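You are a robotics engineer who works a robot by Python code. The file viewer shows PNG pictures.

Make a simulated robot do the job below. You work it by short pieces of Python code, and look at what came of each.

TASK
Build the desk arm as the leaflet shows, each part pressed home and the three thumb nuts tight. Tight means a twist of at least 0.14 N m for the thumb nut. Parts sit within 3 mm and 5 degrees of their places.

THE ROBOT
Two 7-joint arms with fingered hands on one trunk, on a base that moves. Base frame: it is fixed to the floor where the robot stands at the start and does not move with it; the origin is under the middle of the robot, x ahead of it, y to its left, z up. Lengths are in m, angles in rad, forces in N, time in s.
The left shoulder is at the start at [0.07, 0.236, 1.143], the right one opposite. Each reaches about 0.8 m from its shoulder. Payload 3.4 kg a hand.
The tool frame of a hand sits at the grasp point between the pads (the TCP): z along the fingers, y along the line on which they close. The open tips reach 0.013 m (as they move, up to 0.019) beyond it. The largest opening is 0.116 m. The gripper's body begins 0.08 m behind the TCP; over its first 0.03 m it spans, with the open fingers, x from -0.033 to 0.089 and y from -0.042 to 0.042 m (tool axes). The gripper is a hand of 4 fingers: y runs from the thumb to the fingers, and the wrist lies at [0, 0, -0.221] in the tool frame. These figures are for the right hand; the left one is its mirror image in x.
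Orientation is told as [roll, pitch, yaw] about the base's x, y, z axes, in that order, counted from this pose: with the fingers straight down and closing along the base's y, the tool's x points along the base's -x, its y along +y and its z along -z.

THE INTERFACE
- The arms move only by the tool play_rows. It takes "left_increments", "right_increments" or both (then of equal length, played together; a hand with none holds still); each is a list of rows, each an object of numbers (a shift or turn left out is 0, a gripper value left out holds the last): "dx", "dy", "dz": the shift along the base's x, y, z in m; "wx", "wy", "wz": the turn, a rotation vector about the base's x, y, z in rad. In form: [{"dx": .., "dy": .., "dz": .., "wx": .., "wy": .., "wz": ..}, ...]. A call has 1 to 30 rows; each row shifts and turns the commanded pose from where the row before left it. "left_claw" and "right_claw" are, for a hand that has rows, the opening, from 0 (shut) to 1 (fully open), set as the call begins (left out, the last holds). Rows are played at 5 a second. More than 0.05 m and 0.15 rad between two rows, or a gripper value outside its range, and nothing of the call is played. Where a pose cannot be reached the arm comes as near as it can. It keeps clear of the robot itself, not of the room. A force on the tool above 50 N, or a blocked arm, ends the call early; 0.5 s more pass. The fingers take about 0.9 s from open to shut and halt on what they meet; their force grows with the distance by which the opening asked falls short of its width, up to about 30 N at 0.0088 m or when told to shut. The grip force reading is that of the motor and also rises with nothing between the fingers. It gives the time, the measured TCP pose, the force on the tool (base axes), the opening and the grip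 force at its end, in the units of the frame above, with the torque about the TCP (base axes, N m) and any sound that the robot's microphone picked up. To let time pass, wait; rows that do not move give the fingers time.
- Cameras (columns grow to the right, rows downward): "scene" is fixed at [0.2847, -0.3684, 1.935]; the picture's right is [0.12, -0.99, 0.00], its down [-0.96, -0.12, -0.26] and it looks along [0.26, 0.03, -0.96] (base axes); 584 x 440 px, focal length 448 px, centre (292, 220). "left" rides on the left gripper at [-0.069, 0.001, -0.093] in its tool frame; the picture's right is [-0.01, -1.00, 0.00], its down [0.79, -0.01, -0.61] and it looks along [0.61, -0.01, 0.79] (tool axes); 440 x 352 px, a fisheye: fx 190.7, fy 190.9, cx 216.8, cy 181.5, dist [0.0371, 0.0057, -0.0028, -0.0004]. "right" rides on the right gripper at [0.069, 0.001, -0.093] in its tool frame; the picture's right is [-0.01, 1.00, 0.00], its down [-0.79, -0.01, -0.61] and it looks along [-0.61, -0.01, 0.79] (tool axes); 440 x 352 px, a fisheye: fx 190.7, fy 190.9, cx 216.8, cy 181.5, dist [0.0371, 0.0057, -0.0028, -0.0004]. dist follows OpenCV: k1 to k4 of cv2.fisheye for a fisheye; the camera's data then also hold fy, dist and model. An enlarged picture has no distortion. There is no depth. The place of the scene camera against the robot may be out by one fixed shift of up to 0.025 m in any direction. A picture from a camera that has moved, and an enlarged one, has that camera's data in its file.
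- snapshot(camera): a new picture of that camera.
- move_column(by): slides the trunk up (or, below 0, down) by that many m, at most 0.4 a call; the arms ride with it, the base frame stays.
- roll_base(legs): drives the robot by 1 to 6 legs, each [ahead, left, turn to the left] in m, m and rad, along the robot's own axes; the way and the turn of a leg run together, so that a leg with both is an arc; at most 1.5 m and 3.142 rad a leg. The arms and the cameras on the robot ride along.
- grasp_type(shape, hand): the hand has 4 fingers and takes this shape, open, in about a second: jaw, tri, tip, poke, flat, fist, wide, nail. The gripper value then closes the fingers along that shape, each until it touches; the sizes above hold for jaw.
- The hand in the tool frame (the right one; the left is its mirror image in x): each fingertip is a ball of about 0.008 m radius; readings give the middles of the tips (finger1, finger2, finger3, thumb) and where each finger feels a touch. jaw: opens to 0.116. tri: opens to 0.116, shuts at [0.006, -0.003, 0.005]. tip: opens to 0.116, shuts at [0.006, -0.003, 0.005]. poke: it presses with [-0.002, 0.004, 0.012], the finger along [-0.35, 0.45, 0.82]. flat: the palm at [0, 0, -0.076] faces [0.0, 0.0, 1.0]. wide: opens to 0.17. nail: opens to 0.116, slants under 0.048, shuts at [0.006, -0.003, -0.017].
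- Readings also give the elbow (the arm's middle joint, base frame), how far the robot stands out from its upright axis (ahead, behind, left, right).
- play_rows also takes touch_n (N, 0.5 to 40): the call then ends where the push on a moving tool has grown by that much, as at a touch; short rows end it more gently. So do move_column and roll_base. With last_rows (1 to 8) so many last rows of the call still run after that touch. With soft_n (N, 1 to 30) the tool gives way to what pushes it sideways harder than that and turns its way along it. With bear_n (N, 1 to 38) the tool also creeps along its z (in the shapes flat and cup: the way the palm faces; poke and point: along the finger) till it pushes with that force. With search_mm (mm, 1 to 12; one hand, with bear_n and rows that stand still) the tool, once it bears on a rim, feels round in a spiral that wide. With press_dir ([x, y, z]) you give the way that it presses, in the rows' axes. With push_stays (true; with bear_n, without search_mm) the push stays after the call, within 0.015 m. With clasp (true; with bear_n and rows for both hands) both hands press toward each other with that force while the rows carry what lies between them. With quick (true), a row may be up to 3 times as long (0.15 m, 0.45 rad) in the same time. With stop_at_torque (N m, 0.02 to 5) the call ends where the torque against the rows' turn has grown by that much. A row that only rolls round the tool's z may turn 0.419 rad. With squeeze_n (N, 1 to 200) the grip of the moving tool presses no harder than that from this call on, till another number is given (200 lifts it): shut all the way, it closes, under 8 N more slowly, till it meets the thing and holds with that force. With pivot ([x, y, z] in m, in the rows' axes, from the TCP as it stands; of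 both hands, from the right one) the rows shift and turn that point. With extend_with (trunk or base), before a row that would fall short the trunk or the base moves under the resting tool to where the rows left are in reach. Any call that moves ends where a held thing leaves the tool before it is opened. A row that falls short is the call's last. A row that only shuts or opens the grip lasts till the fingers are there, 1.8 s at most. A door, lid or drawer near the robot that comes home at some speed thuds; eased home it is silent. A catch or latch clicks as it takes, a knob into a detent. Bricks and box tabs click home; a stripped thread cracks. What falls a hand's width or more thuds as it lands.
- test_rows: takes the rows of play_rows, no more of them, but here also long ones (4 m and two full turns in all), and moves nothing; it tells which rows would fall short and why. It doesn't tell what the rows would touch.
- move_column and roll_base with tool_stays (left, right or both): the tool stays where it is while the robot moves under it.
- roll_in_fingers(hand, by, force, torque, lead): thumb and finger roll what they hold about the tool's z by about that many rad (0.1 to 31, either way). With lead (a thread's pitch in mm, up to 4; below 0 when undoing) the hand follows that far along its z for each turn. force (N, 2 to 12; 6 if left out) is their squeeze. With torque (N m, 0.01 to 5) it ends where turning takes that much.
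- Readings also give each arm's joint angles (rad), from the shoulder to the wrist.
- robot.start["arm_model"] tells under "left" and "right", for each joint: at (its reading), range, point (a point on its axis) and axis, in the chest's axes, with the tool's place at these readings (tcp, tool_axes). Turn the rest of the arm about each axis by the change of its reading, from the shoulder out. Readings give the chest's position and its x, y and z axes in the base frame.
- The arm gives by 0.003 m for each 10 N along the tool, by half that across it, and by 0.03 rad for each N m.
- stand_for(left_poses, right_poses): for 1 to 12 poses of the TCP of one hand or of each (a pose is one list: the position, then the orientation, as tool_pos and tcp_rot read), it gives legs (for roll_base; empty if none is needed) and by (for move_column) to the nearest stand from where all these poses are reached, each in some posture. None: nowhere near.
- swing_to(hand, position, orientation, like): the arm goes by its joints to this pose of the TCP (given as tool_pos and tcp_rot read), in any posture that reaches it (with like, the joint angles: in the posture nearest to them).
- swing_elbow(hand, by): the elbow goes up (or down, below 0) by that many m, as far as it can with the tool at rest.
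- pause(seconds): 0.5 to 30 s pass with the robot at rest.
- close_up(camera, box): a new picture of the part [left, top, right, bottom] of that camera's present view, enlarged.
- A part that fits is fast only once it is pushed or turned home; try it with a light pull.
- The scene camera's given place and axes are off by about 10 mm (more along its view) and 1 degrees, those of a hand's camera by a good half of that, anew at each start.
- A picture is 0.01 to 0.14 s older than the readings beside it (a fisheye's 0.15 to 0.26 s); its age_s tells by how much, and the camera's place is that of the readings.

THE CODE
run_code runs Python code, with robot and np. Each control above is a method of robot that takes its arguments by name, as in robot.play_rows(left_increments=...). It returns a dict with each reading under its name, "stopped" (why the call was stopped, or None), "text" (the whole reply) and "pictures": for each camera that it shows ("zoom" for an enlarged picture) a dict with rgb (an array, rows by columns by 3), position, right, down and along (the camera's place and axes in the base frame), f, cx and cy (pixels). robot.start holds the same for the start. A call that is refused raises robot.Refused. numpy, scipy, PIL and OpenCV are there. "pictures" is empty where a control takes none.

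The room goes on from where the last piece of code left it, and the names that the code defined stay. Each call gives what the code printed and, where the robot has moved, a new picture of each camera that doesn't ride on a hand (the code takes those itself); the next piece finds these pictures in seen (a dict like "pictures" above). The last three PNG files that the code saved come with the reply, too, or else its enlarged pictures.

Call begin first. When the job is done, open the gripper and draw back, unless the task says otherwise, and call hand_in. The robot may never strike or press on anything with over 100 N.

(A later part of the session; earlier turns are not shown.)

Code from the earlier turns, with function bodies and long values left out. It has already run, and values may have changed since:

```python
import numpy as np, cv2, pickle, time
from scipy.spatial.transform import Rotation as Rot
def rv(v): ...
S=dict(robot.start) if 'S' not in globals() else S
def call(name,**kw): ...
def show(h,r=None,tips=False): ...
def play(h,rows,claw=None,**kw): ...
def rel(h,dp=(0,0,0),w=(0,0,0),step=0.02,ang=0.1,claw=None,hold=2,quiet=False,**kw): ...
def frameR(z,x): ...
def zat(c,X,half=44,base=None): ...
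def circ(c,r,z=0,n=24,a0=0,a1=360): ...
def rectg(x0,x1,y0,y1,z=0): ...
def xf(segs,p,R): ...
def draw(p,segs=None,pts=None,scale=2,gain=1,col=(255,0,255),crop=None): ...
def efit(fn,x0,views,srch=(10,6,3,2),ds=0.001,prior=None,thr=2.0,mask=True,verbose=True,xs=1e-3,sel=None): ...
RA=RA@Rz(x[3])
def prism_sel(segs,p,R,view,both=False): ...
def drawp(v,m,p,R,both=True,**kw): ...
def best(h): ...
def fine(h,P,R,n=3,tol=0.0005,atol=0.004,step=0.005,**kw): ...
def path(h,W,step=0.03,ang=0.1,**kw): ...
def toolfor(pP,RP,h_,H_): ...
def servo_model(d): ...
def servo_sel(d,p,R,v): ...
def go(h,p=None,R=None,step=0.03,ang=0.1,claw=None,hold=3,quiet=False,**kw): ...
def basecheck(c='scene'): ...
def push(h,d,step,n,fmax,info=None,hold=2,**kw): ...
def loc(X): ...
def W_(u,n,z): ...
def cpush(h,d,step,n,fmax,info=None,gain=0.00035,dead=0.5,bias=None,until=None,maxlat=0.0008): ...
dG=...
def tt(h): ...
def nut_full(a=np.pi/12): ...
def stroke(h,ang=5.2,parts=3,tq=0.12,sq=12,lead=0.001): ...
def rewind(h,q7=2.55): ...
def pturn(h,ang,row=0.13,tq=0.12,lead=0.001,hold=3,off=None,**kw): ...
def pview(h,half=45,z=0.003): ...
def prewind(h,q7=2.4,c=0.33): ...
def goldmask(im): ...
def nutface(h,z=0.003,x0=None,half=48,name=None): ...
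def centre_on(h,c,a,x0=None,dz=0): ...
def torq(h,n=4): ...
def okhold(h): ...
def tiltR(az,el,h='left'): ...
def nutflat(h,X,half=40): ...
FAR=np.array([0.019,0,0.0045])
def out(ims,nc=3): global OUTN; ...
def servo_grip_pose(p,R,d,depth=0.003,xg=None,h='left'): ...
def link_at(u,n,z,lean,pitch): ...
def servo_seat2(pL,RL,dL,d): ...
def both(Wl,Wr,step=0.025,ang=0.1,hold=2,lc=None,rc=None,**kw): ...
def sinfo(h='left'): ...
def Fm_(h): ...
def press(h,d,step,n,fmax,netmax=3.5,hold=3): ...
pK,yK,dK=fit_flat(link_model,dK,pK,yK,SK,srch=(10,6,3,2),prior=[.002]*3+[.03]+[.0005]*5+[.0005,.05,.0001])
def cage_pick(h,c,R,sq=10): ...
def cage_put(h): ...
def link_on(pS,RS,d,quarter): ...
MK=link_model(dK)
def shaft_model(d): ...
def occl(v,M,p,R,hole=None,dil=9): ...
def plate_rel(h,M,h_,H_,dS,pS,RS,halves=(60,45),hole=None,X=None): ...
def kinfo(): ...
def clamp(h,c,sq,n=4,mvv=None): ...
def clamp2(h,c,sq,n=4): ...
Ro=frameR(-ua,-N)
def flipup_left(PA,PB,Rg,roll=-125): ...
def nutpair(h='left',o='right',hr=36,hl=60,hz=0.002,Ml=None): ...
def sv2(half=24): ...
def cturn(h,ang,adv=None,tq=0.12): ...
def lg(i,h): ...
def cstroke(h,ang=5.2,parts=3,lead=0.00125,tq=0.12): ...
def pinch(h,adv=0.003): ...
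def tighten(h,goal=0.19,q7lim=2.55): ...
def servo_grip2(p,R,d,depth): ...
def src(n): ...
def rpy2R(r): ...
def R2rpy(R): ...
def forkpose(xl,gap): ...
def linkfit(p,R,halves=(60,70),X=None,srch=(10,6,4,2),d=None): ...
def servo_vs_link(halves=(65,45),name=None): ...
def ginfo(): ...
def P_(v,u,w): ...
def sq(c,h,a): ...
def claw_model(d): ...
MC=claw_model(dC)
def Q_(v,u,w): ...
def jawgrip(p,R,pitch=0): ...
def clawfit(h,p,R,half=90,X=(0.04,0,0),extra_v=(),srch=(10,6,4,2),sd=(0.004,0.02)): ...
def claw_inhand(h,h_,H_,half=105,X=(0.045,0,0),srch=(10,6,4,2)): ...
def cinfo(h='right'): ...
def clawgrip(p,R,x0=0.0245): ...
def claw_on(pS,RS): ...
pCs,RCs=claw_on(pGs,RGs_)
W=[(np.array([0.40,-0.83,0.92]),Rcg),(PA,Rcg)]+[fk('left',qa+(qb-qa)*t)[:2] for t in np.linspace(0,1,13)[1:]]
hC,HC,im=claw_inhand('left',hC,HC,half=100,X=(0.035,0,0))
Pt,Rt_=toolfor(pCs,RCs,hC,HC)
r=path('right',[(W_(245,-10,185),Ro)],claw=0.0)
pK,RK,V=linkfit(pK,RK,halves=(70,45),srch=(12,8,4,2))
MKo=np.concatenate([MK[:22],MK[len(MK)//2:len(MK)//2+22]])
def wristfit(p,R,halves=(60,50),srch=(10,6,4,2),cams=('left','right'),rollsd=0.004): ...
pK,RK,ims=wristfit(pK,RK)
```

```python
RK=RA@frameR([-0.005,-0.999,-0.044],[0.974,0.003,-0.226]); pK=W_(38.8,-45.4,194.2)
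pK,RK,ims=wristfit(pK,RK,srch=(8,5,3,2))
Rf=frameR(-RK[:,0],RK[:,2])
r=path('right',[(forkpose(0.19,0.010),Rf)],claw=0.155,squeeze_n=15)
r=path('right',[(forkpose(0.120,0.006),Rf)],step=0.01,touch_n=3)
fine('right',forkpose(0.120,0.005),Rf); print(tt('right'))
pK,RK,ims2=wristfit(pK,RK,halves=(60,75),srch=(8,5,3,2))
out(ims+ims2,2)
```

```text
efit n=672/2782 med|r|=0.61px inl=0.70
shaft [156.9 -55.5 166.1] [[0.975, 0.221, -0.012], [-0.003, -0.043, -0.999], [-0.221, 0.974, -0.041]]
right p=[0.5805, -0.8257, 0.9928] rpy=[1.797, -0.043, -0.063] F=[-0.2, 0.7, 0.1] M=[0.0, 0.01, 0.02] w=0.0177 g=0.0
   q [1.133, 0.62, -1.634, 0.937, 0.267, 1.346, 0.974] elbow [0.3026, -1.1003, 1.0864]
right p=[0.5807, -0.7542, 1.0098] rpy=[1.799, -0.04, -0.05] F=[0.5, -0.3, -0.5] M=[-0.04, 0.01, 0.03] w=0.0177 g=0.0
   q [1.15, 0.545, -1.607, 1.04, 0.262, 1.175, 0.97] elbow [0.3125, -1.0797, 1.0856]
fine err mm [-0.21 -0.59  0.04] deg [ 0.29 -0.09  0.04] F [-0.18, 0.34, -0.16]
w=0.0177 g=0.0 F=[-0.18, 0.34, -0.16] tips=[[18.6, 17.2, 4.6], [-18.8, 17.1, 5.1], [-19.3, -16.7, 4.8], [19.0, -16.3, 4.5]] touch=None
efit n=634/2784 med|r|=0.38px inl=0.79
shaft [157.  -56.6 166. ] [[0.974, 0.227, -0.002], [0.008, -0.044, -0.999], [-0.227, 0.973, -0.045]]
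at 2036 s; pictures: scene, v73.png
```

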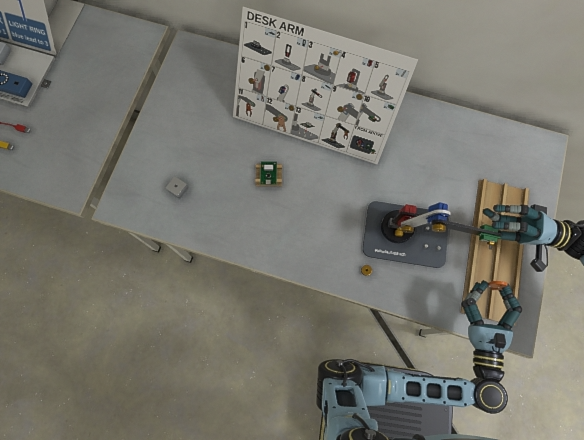

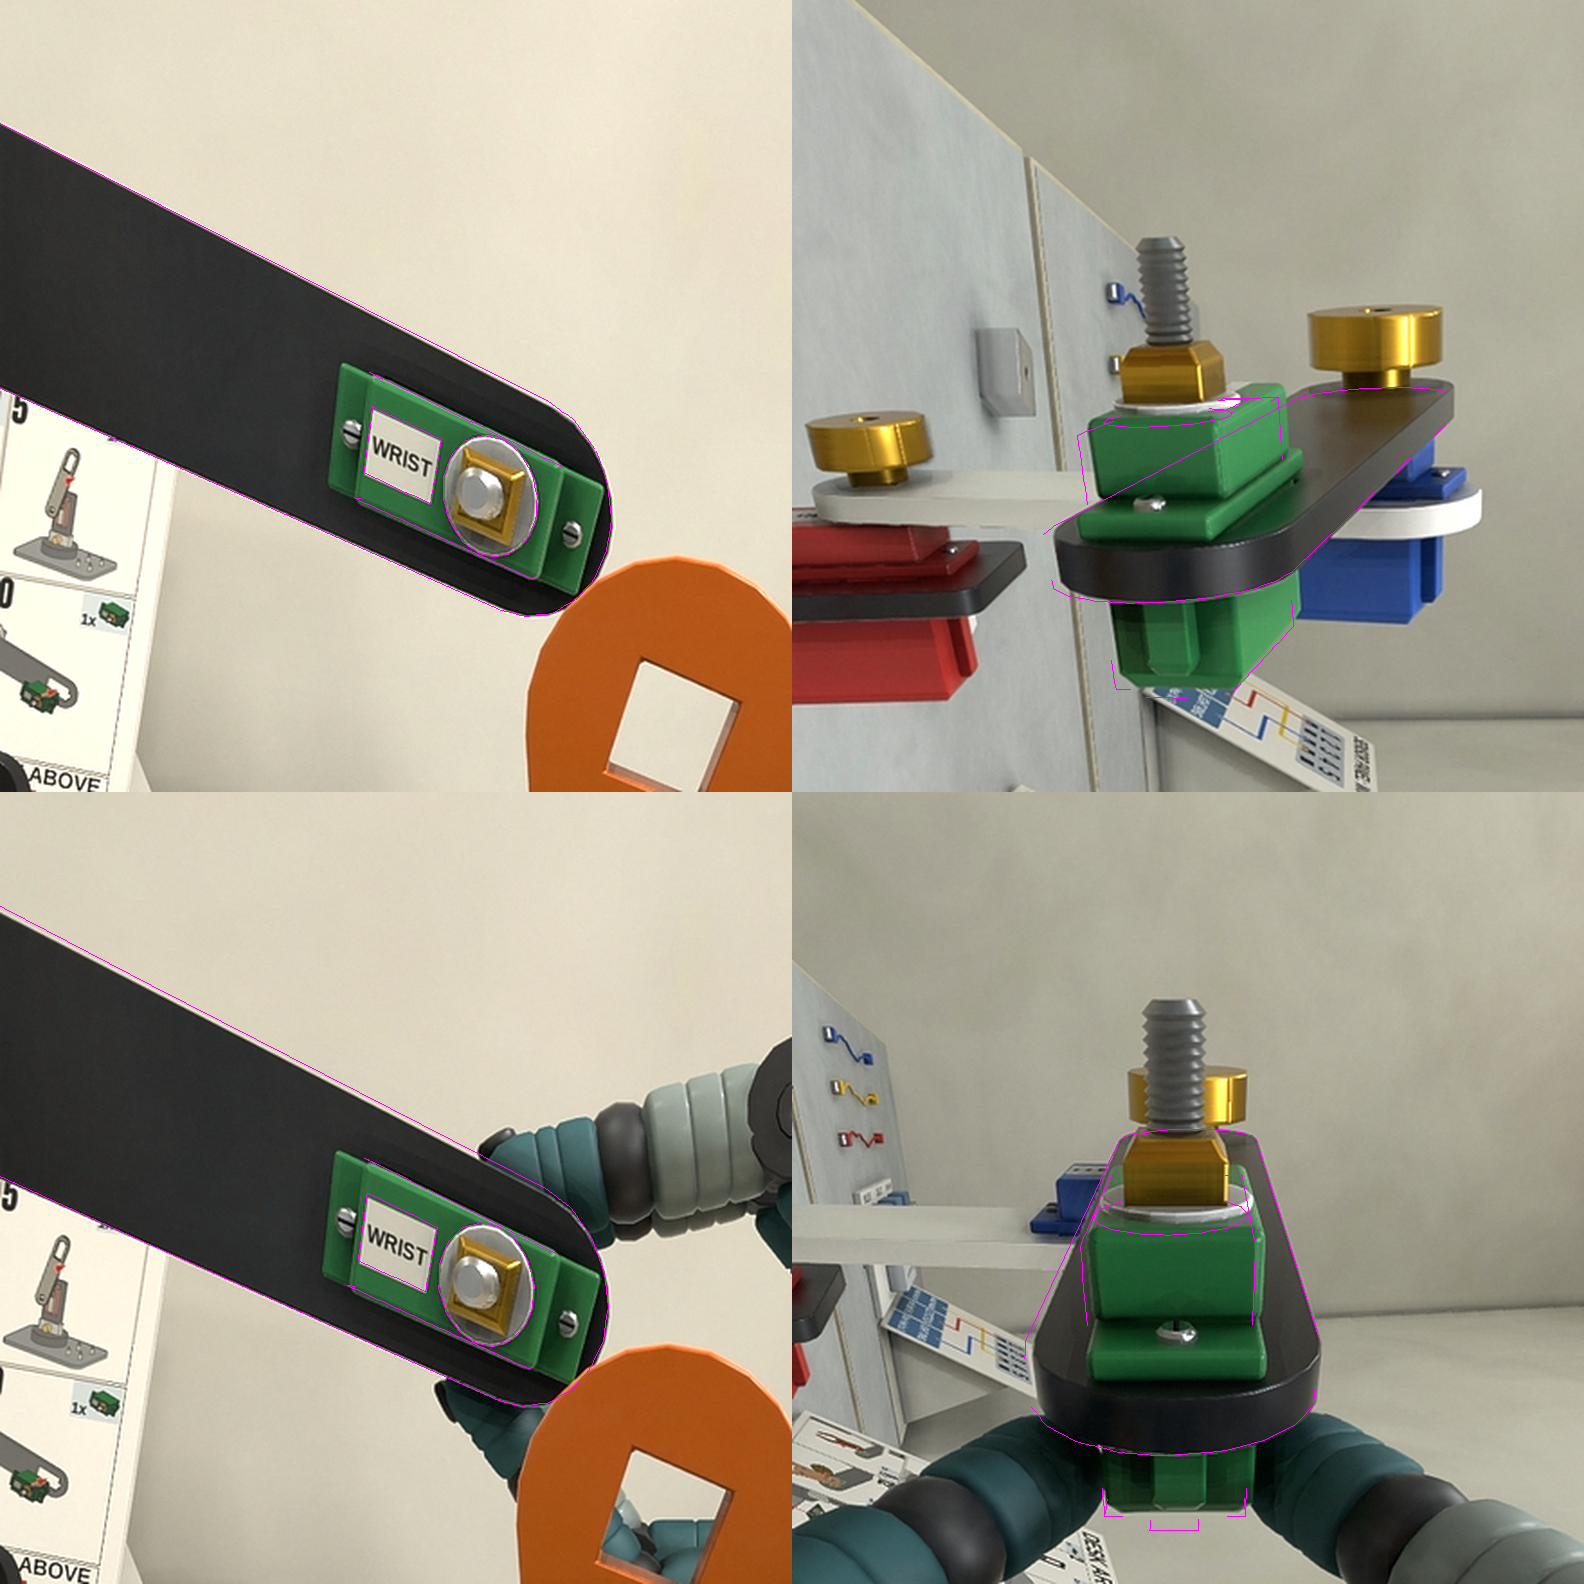

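```python
push('right',RK[:,2],0.001,10,0.8,info=lambda:loc(best('right')[0]),hold=3); print(tt('right'))
pK,RK,ims=wristfit(pK,RK,halves=(60,75),srch=(5,3,2))
pGs,RGs_=servo_seat2(pK,RK,dK,dG); pCs,RCs=claw_on(pGs,RGs_); ax=RCs[:,2]
hC,HC,im=claw_inhand('left',hC,HC,half=100,X=(0.035,0,0))
P_,R_=toolfor(pCs+ax*0.035,RCs,hC,HC); r=path('left',[(P_,R_)],step=0.015)
P_,R_=toolfor(pCs+ax*0.021,RCs,hC,HC); go('left',P_,R_,step=0.004,touch_n=2); fine('left',P_,R_)
def claw_view(hl=45,hr=70):
    tp,tR=best('left'); p,R=tp+tR@hC,tR@HC
    print('claw vs seat (servo axes) mm',(RGs_.T@(p-pCs)*1000).round(2),'deg',np.degrees(RGs_.T@Rot.from_matrix(R@RCs.T).as_rotvec()).round(2))
    st=xf(np.concatenate([circ((0,0),0.0022,dG[13],12),rectg(-0.005,0.005,-0.005,0.005,0.0005),rectg(-0.005,0.005,-0.005,0.005,0.004)]),pGs,RGs_)
    segs=np.concatenate([xf(MC,p,R),st])
    vl=zat('left',p,hl); vr=zat('right',pGs+ax*0.012,hr)
    return [draw(v,segs,gain=1.4,scale=2) for v in (vl,vr)]
out(claw_view(),2)
```

```text
0 [160.8  -8.5 167.1] F [-0.2  0.3 -0. ] M [-0.01, 0.01, -0.04]
   1 [160.9  -9.2 166.5] F [-0.1 -0.   0.3] M [-0.01, 0.01, 0.01]
   2 [160.8 -11.2 166.7] F [-0.1 -0.  -0.1] M [-0.02, 0.02, 0.0]
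   3 [161.  -11.1 167. ] F [0.1 0.1 0.4] M [0.02, -0.02, 0.02]
   4 [161.4 -12.  166.4] F [-0.2  0.1  0. ] M [0.01, -0.02, 0.01]
   5 [161.3 -12.2 167.8] F [ 0.  -0.3  0.1] M [0.02, 0.01, -0.01]
   6 [162.  -14.1 167. ] F [-0.  -0.1 -0.1] M [0.0, 0.01, -0.01]
   7 [161.1 -14.8 167.1] F [-0.2  0.6  0.2] M [0.01, -0.03, -0.03]
   8 [161.1 -16.7 167.6] F [-0.3  1.4  0.5] M [-0.04, 0.01, -0.02]
w=0.0178 g=0.0 F=[1.42, 0.22, 0.49] tips=[[18.6, 17.2, 4.6], [-18.8, 17.1, 5.1], [-19.3, -16.7, 4.8], [19.0, -16.3, 4.5]] touch=[[0.0264, 0.0166, 0.0047], None, None, [0.0261, -0.0147, 0.0051]]
efit n=601/2780 med|r|=0.67px inl=0.61
shaft [157.2 -57.6 165.6] [[0.973, 0.233, 0.002], [0.013, -0.046, -0.999], [-0.232, 0.971, -0.048]]
efit n=252/744 med|r|=0.18px inl=0.96
in hand change [-0.36  0.09  0.15] [ 0.24  0.37 -0.05]
left p=[0.4884, -0.7545, 0.9585] rpy=[-1.811, -1.431, 1.766] F=[0.6, -0.1, -0.1] M=[0.02, 0.01, 0.01] w=0.0348 g=15.5
   q [0.398, 0.269, -1.379, 1.88, 1.998, 1.403, 0.028] elbow [0.2207, -0.4428, 0.9435]
left at [0.5039, -0.7543, 0.9576] err [-1.  -0.3  0.7] [0.  0.  0.1] F [-0.12, 0.0, -0.04] w 0.0348
fine err mm [ 0.63 -0.23  0.39] deg [-0.39 -0.11 -0.41] F [-0.01, -0.04, 0.02]
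claw vs seat (servo axes) mm [ 0.2  -0.29 21.58] deg [-0.22  0.35 -0.41]
at 2057 s; pictures: scene, v74.png
```

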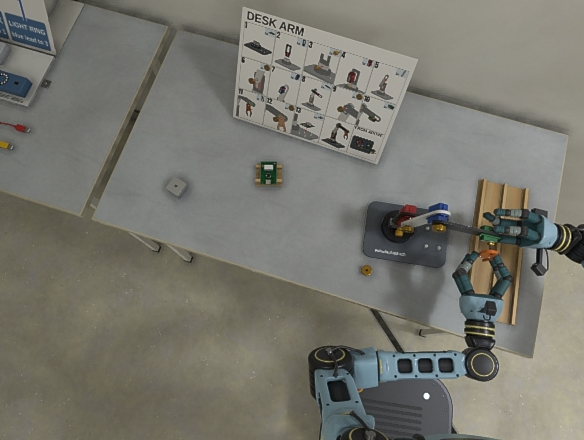

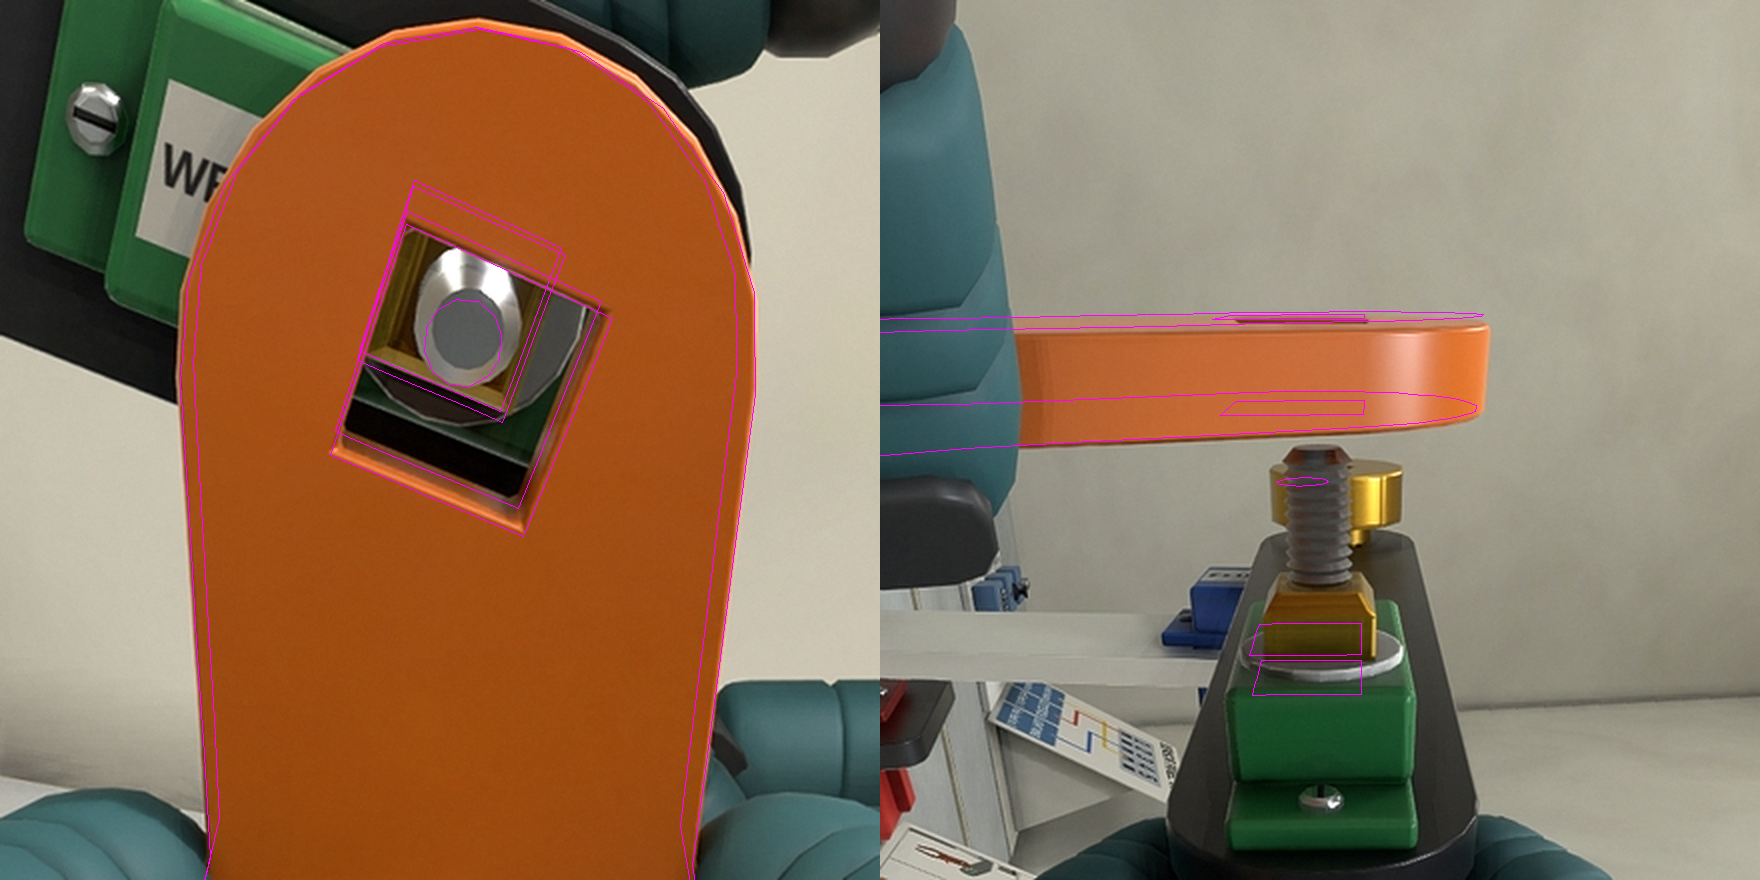

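```python
pGs=pGs+RGs_@[0,0.0012,0.0028]; pCs,RCs=claw_on(pGs,RGs_)
P_,R_=toolfor(pCs+ax*0.018+RGs_[:,1]*-0.0003,RCs,hC,HC); fine('left',P_,R_)
P_,R_=toolfor(pCs+ax*0.007+RGs_[:,1]*-0.0003,RCs,hC,HC); go('left',P_,R_,step=0.002,touch_n=2); fine('left',P_,R_,touch_n=2)
out(claw_view(40,62),2)
```

```text
fine err mm [ 0.41  1.22 -0.1 ] deg [-0.03 -0.25  0.02] F [0.19, 0.21, -0.21]
left at [0.5131, -0.7534, 0.9585] err [ 1.  -1.9  1.2] [ 0.2  0.1 -0.1] F [-0.04, -0.15, 0.02] w 0.0342
fine err mm [ 0.67 -0.83 -0.19] deg [ 0.14 -0.02  0.55] F [-0.35, -0.2, -0.24]
claw vs seat (servo axes) mm [-0.94 -0.32  7.63] deg [ 0.11 -0.53  0.16]
at 2068 s; pictures: scene, v75.png
```

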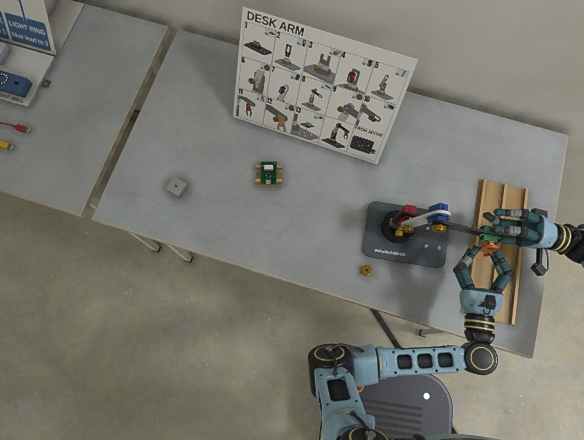

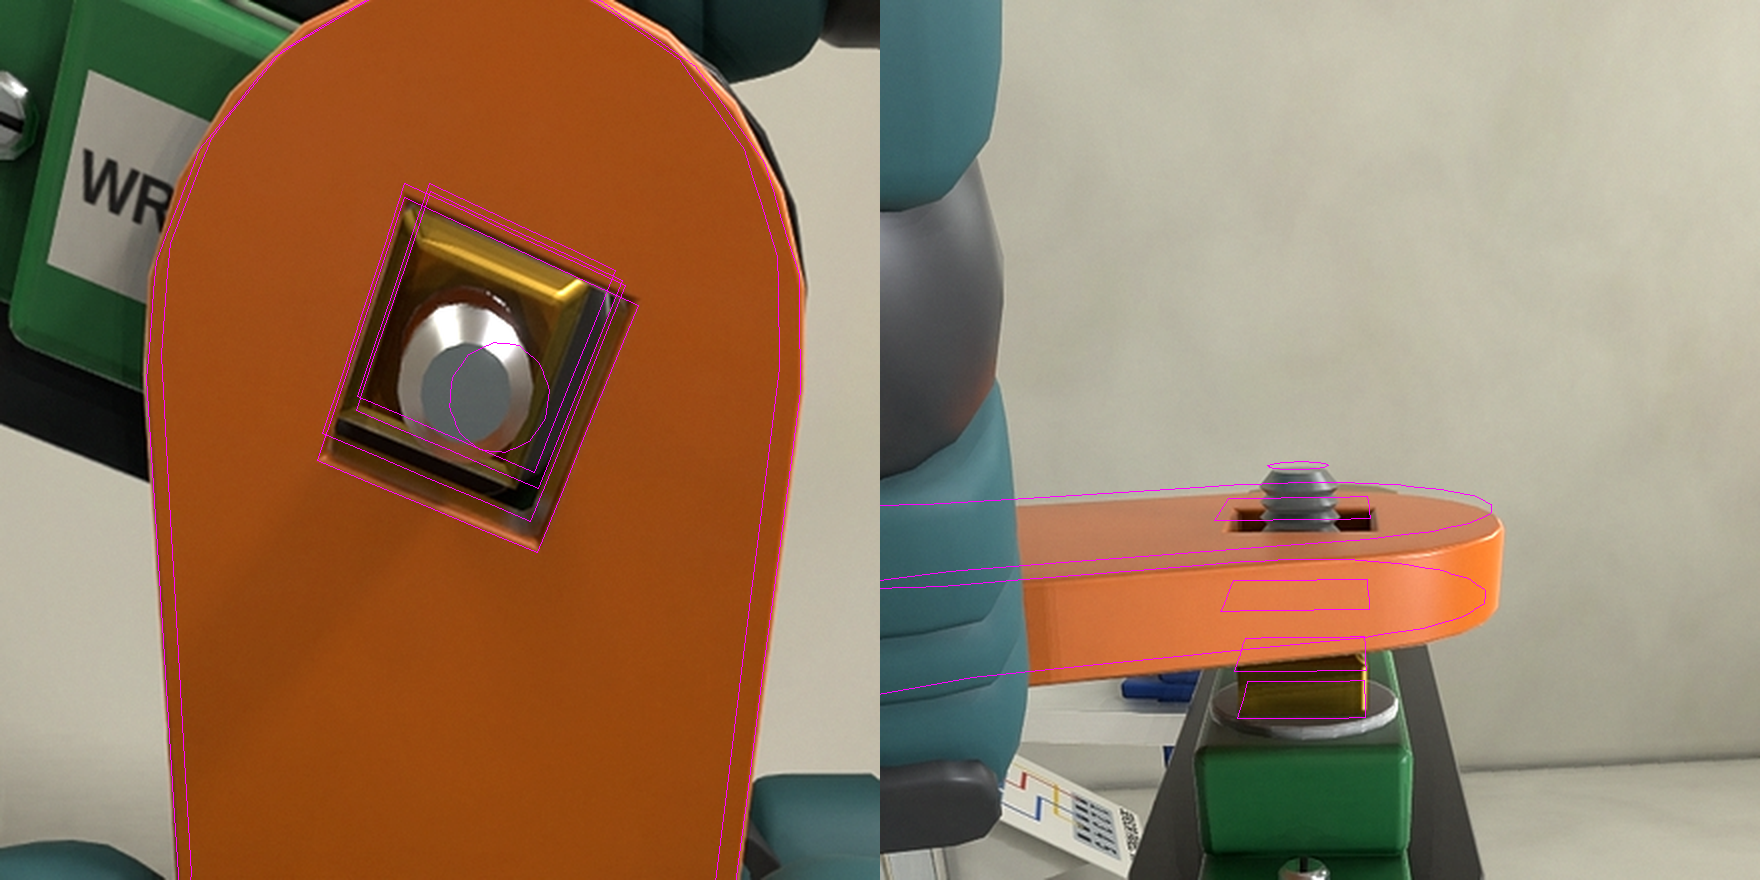

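```python
def cinfo():
    tp,tR=best('left'); return (RGs_.T@(tp+tR@hC-pCs)*1000).round(1)
rel('left',-RGs_[:,0]*0.0003,hold=2,quiet=True)
cpush('left',-ax,0.0012,10,1.5,info=cinfo)
hC,HC,im=claw_inhand('left',hC,HC,half=100,X=(0.035,0,0))
out(claw_view(40,62),2); print(tt('left')); print(tt('right'))
```

```text
0 [-1.2  0.7  5.9] F [ 0.2  0.2 -0.1] M [-0.01 -0.03  0.01]
   1 [-0.3  0.6  5.3] F [ 0.1  0.3 -0.1] M [-0.02  0.03 -0.01]
   2 [-0.1 -0.3  4.1] F [-0.1 -0.2 -0.4] M [-0.01 -0.01  0.01]
   3 [-0.8 -0.1  3.7] F [ 0.3 -0.4 -0.4] M [-0.    0.05 -0.01]
   4 [-0.5  0.3  1. ] F [-0.7 -0.5 -0.6] M [-0.04 -0.01  0.  ]
   5 [-0.2 -0.1 -0.2] F [ 0.3 -0.5 -1.1] M [-0.    0.02  0.  ]
   6 [-0.3 -0.1 -0.1] F [ 0.1 -0.6 -0.2] M [0.01 0.02 0.02]
   7 [ 0.7  0.4 -1.1] F [-0.1 -1.5 -0.6] M [ 0.08 -0.02  0.02]
efit n=269/744 med|r|=0.21px inl=0.87
in hand change [-0.18 -0.45  0.85] [-0.11  0.72  0.4 ]
claw vs seat (servo axes) mm [ 0.23  0.44 -0.3 ] deg [ 0.87 -0.12  0.63]
w=0.0345 g=15.4 F=[-1.51, 0.16, -0.6] tips=[[-18.8, 21.4, 2.9], [18.9, 24.3, 4.1], [18.9, -26.2, 3.8], [-17.8, -22.5, 3.4]] touch=[[-0.0171, 0.016, 0.0028], [0.0171, 0.02, 0.0043], [0.0172, -0.0206, 0.0032], [-0.0175, -0.0168, 0.0031]]
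w=0.0165 g=0.9 F=[1.69, -0.19, 0.15] tips=[[19.2, 15.1, 4.6], [-19.1, 13.6, 3.7], [-18.1, -14.5, 4.1], [17.9, -16.4, 4.2]] touch=[[0.0221, 0.0128, 0.004], None, None, [0.0246, -0.0133, 0.004]]
at 2080 s; pictures: scene, v76.png
```

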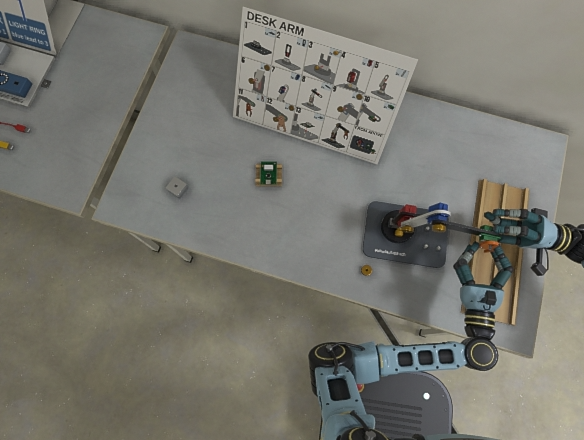

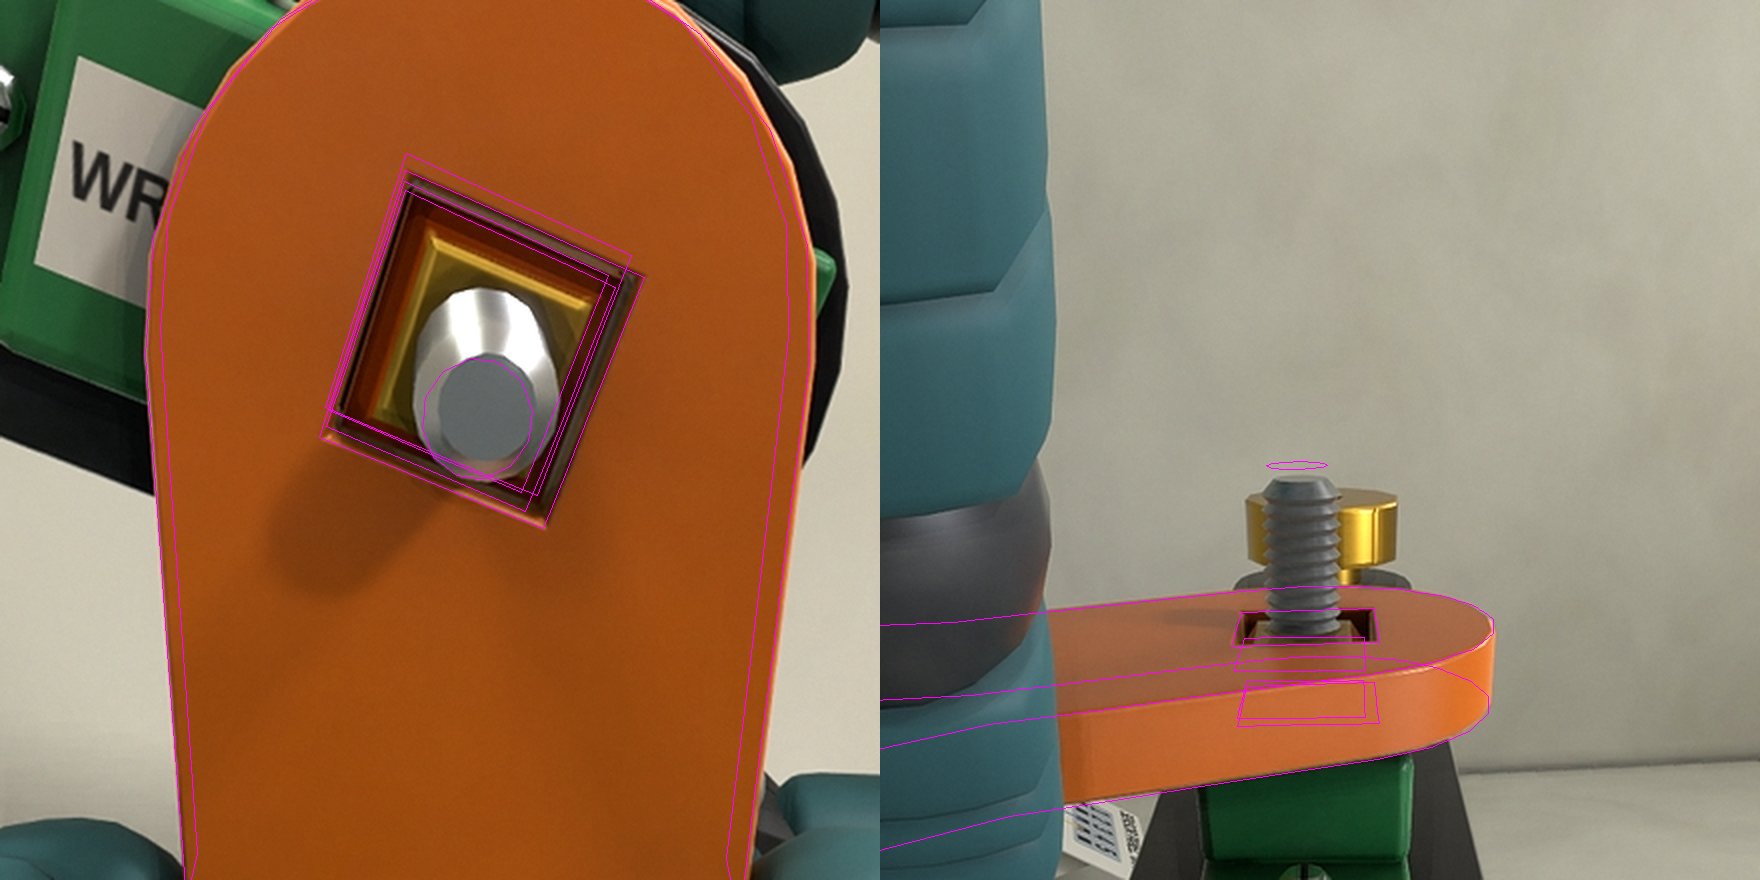

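```python
r=play('left',[{}]*6,0.46); print(tt('left'))
rel('left',ax*0.030,step=0.004,quiet=True)
Rp_=frameR(-RCs[:,2],RCs[:,0]); Ppr=pCs+ax*0.0073-Rp_@FAR
r=path('left',[(Ppr+ax*0.018,Rp_)],step=0.012,claw=0.065)
go('left',Ppr+ax*0.004,Rp_,step=0.003,touch_n=2); fine('left',Ppr+ax*0.004,Rp_); print(tt('left'))
out([draw(zat('left',pCs,50),gain=1.4,scale=1.8),draw(zat('right',pCs,75),gain=1.4,scale=1.8)],2)
```

```text
w=0.053 g=0.1 F=[-0.29, 0.09, -0.21] tips=[[-19.2, 33.4, 4.9], [19.2, 34.0, 3.7], [19.1, -35.1, 4.7], [-18.8, -34.4, 4.2]] touch=None
left p=[0.4918, -0.7462, 1.026] rpy=[-1.948, -1.449, 1.912] F=[0.6, -0.1, 0.7] M=[0.02, -0.01, 0.0] w=0.0068 g=0.2
   q [0.457, 0.272, -1.326, 2.063, 2.091, 1.457, -0.183] elbow [0.2284, -0.4421, 0.9459]
left at [0.5029, -0.7473, 1.0277] err [ 1.5  0.4 -1. ] [ 0.1 -0.1  0.1] F [0.27, -0.22, -0.02] w 0.0072
fine err mm [-0.03  0.16 -0.71] deg [ 0.12 -0.26 -0.49] F [-0.17, -0.05, 0.14]
w=0.0072 g=0.0 F=[-0.17, -0.05, 0.14] tips=[[-18.5, 11.1, 4.5], [18.3, 10.7, 4.1], [19.6, -12.0, 4.7], [-18.9, -11.3, 4.7]] touch=None
at 2091 s; pictures: scene, v77.png
```

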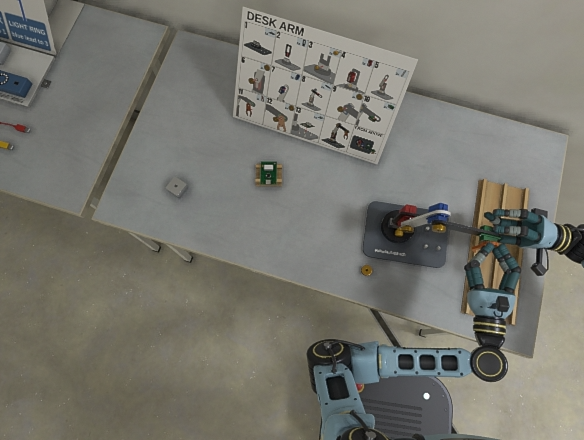

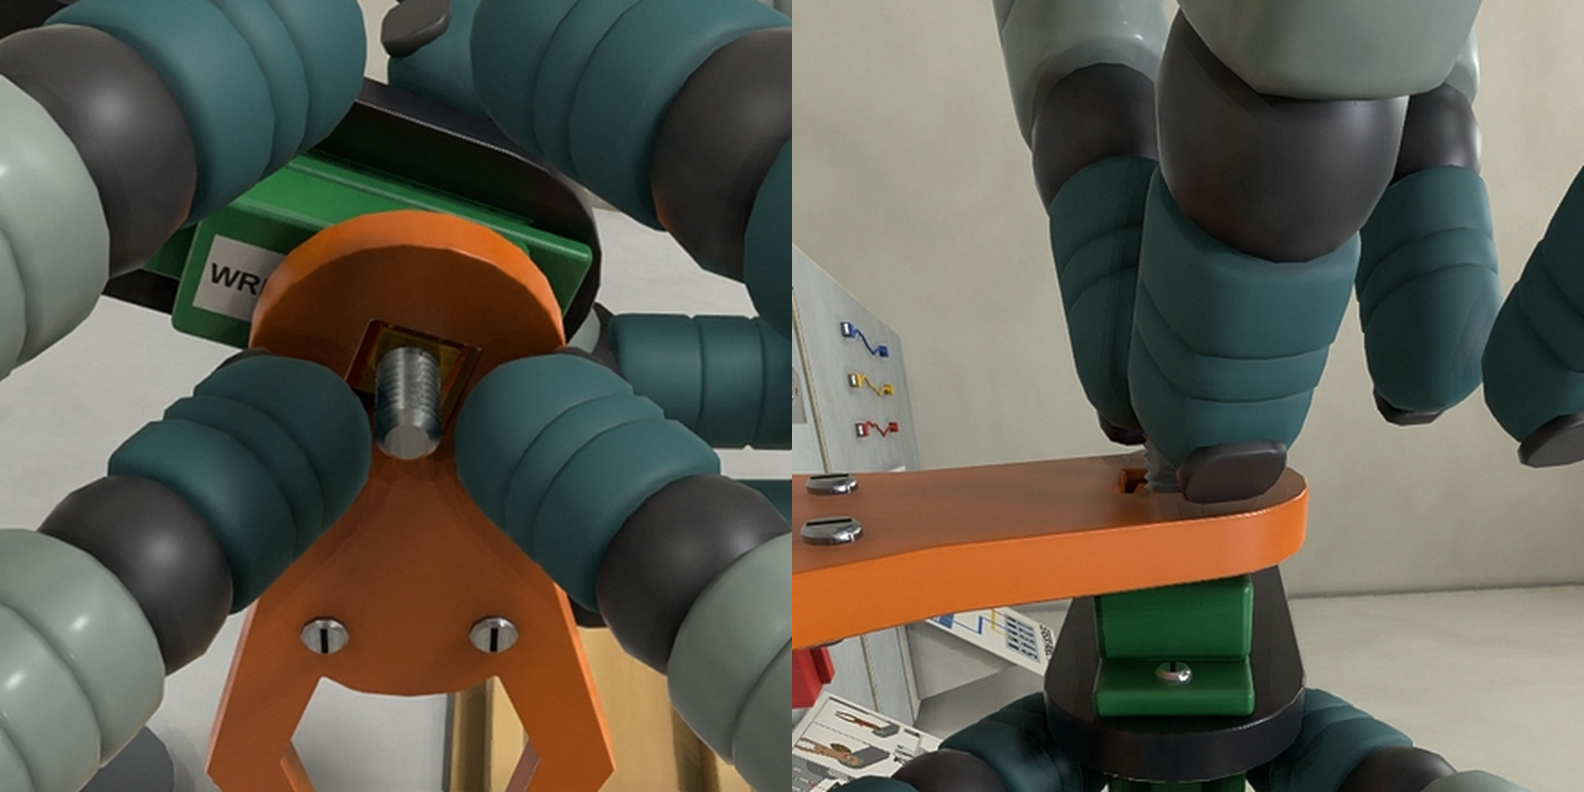

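```python
r=press('left',-ax,0.0012,16,16)
print(tt('left')); print(tt('right'))
out([draw(zat('left',pCs,50),gain=1.4,scale=1.6),draw(zat('right',pCs,75),gain=1.4,scale=1.6)],2)
```

```text
0 [155.1 -82.5 185.1] F [ 0.1  0.1 -0.1] other [-0.1  0.7 -0.1]
   1 [155.7 -81.1 185.2] F [ 0.3 -1.2 -0.3] other [-0.4  2.2 -0.1]
   2 [156.  -80.4 185.7] F [-0.3 -2.2 -0.3] other [0.1 2.7 0.1]
   3 [156.9 -80.4 185.7] F [-0.6 -3.9  0.5] other [0.5 3.4 0.3]
   4 [156.8 -79.7 186.3] F [ 0.4 -6.2  1.1] other [ 0.4  5.4 -0.1] heard: snap
w=0.0077 g=0.1 F=[-6.19, -0.16, 1.06] tips=[[-18.5, 11.1, 4.5], [19.2, 11.3, 5.9], [19.0, -12.3, 4.5], [-18.9, -11.3, 4.7]] touch=[None, [0.0204, 0.0133, 0.014], [0.0209, -0.0134, 0.0142], None]
w=0.017 g=0.5 F=[5.42, -0.61, -0.07] tips=[[19.2, 15.1, 4.6], [-19.1, 13.6, 3.7], [-18.1, -14.5, 4.1], [17.9, -16.4, 4.2]] touch=[[0.0242, 0.0144, 0.0026], None, None, [0.0233, -0.0132, 0.0047]]
at 2096 s; pictures: scene, v78.png
```

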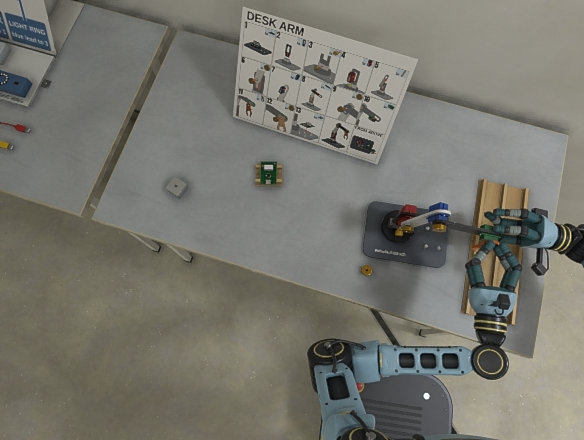

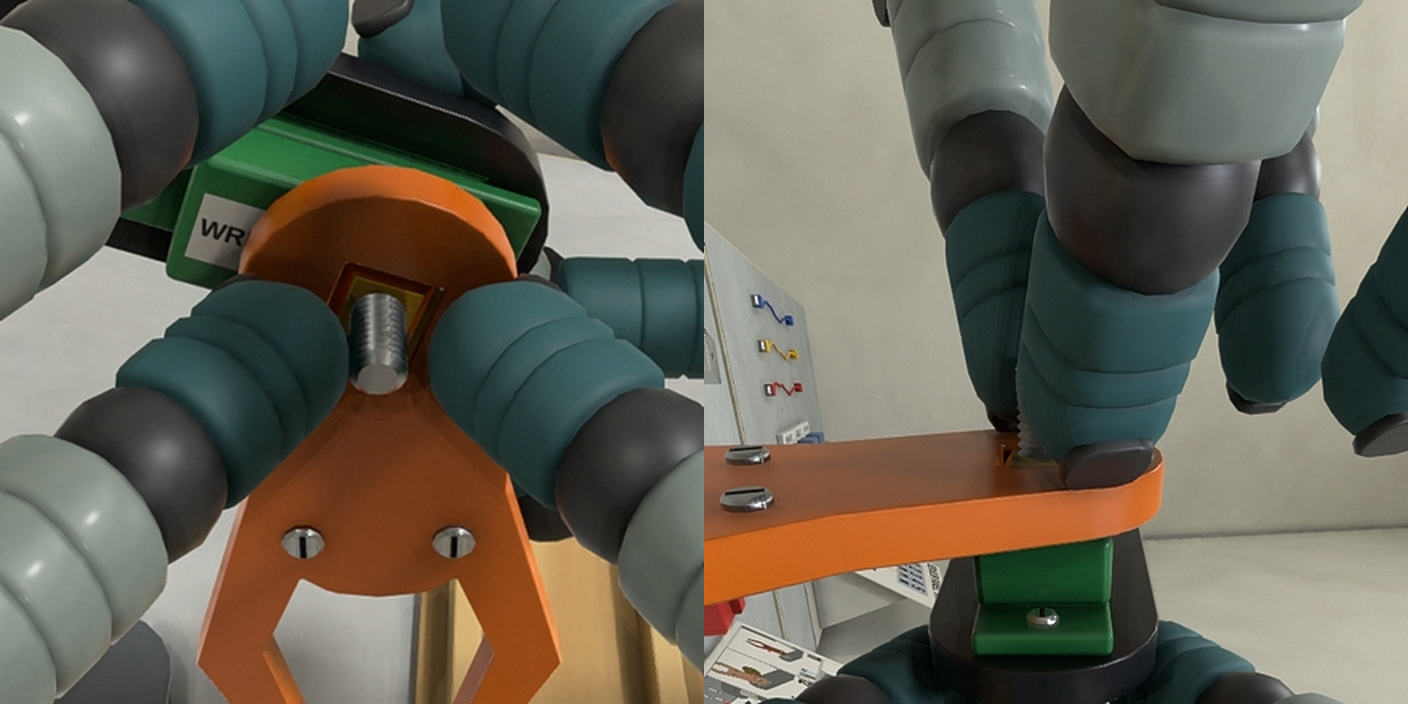

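```python
rel('left',ax*0.008,step=0.002,quiet=True)
rel('left',ax*0.035,step=0.01,quiet=True)
rel('right',-RK[:,2]*0.008,step=0.003,quiet=True)
rel('right',RK[:,0]*0.07,step=0.015,quiet=True)
for n in "nutflat,cage_pick,nutpair,cturn,rewind,nutface,centre_on,cstroke,pinch,tighten,pturn,torq,nutview,sv2,pview,okhold".split(','): src(n)
```

```text
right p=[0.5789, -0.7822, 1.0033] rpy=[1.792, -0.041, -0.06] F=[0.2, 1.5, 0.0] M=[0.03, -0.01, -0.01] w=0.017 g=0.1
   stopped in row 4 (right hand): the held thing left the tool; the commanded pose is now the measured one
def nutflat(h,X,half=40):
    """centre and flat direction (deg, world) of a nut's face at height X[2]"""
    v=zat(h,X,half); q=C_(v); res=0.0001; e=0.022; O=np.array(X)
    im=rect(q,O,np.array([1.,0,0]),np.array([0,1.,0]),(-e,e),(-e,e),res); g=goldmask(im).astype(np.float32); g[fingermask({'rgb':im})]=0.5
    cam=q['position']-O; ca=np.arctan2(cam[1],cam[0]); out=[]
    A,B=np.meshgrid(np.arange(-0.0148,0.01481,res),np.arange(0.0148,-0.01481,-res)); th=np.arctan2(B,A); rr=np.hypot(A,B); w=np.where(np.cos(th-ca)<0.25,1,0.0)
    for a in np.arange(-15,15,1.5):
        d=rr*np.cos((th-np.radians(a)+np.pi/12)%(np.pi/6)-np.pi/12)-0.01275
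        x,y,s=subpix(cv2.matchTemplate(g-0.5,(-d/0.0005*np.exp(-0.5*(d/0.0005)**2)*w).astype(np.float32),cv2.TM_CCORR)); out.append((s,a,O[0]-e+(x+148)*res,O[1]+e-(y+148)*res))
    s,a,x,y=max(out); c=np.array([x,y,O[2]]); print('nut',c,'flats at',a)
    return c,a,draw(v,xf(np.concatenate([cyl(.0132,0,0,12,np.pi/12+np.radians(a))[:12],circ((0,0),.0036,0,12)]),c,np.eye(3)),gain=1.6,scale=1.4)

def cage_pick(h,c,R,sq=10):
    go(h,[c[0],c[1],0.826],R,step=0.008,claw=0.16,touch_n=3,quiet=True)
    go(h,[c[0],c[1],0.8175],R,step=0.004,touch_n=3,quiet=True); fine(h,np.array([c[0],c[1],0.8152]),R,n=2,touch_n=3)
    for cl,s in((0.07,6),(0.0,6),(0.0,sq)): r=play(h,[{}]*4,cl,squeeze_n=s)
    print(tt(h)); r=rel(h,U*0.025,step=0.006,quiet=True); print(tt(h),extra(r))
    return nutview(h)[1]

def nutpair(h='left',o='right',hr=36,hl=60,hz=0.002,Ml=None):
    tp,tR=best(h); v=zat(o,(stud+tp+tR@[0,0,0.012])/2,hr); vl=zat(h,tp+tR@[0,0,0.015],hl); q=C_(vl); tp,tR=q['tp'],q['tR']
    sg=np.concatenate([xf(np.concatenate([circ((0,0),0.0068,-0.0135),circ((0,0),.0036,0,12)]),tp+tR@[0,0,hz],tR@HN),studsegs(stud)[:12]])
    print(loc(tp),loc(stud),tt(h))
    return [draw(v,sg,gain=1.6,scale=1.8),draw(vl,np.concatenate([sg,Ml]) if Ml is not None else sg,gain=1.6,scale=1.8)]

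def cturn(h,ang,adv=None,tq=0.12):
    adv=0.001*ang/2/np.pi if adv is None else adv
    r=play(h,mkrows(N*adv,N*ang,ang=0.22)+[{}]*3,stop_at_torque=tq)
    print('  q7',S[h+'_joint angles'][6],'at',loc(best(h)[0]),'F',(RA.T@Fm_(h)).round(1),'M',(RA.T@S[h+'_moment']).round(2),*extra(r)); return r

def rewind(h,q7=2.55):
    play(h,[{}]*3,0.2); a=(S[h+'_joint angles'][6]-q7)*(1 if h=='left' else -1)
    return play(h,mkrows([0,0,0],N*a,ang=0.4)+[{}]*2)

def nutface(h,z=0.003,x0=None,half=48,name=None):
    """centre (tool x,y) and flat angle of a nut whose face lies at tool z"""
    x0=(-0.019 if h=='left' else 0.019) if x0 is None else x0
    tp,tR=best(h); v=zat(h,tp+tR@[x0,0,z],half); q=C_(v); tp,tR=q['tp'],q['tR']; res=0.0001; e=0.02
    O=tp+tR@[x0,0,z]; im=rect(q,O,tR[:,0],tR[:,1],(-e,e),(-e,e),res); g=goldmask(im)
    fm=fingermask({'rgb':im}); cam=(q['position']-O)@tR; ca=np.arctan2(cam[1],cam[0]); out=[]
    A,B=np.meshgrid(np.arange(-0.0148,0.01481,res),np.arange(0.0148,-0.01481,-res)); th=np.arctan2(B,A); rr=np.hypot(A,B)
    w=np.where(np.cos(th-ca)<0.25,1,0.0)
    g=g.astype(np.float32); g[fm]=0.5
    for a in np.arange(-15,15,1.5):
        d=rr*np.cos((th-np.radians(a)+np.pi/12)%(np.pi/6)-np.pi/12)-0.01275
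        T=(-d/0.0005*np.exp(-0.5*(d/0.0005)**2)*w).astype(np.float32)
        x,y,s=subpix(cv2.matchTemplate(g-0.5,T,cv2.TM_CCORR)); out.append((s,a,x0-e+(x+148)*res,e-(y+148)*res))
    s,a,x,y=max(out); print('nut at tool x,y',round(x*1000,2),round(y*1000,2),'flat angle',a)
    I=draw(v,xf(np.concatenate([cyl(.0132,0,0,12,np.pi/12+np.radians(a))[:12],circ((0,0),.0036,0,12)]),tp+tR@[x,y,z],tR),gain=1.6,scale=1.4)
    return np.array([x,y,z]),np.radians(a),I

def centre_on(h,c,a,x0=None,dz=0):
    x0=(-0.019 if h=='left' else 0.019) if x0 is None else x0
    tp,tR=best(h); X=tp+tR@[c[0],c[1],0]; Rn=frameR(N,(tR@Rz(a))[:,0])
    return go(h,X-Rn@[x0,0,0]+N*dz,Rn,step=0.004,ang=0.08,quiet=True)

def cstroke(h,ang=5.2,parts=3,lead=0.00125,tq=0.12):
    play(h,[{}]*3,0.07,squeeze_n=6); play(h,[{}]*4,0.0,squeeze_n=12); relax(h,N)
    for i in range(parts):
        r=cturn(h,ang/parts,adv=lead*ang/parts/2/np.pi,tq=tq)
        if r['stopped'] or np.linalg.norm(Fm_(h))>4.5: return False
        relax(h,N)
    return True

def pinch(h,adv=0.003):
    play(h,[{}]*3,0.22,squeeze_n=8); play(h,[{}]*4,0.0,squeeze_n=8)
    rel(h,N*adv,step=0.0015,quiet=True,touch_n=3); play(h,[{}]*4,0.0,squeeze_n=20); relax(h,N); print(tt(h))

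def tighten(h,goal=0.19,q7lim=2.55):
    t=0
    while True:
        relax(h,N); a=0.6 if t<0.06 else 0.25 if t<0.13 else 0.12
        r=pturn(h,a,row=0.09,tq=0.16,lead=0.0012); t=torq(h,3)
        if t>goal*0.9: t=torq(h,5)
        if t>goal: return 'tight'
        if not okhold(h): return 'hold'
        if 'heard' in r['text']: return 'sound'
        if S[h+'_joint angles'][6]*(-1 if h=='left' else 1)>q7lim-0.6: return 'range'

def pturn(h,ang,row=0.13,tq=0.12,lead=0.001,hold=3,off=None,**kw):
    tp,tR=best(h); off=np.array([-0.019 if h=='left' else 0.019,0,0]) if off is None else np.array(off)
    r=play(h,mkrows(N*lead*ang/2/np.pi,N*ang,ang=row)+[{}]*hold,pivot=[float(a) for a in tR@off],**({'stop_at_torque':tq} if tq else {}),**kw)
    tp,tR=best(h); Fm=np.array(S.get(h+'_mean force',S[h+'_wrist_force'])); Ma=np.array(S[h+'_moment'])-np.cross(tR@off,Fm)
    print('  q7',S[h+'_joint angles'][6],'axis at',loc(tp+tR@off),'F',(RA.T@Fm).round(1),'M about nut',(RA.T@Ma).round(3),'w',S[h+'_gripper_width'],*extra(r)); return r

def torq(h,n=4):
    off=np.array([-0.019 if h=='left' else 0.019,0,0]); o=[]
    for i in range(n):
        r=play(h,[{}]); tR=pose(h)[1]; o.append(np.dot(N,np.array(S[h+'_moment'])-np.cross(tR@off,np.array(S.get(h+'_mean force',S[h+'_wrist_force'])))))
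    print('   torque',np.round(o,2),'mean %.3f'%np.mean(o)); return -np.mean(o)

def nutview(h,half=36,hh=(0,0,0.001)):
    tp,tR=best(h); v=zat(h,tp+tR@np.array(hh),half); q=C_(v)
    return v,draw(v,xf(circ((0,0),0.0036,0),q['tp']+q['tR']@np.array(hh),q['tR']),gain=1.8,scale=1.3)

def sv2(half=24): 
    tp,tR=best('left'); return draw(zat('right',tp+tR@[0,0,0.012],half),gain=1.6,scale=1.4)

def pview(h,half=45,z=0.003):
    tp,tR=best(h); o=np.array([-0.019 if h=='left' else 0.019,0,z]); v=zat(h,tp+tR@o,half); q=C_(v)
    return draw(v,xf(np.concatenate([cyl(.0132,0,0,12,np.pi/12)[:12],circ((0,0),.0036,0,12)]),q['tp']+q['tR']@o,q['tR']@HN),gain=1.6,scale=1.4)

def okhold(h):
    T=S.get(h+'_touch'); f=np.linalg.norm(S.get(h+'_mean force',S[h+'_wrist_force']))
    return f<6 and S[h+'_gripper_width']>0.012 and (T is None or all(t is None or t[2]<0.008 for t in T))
at 2101 s; pictures: scene
```

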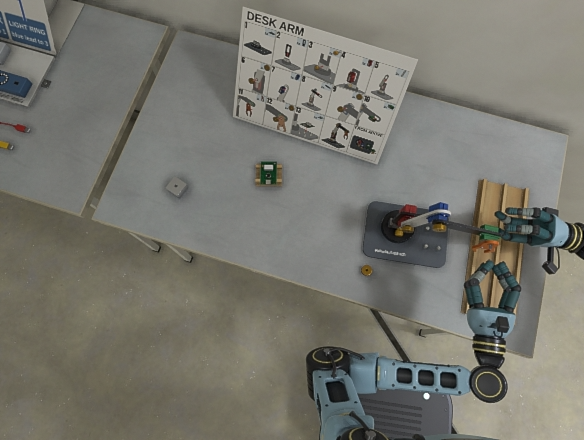

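```python
r=path('right',[(W_(245,-10,185),Ro)],claw=0.2)
pK,RK,ims=wristfit(pK,RK,halves=(75,50),srch=(8,5,3,2))
ims.append(draw(zat('scene',W_(80,-30,120),75),gain=1.3,scale=1.4)); out(ims,2); basecheck()
```

```text
right p=[0.5735, -0.8424, 1.0283] rpy=[1.568, 0.002, -0.046] F=[-0.4, 0.6, -0.2] M=[0.03, 0.01, -0.06] w=0.0222 g=0.0
   q [1.325, 0.815, -1.703, 1.21, 0.099, 1.166, 1.19] elbow [0.2857, -1.1434, 1.1367]
efit n=523/2788 med|r|=0.42px inl=0.71
shaft [155.2 -55.1 165.7] [[0.972, 0.236, 0.003], [0.013, -0.043, -0.999], [-0.235, 0.971, -0.045]]
base shift [array([-0.9, -0.1]), array([-0.9, -0. ]), array([-0.8, -0. ])]
at 2102 s; pictures: scene, v79.png
```

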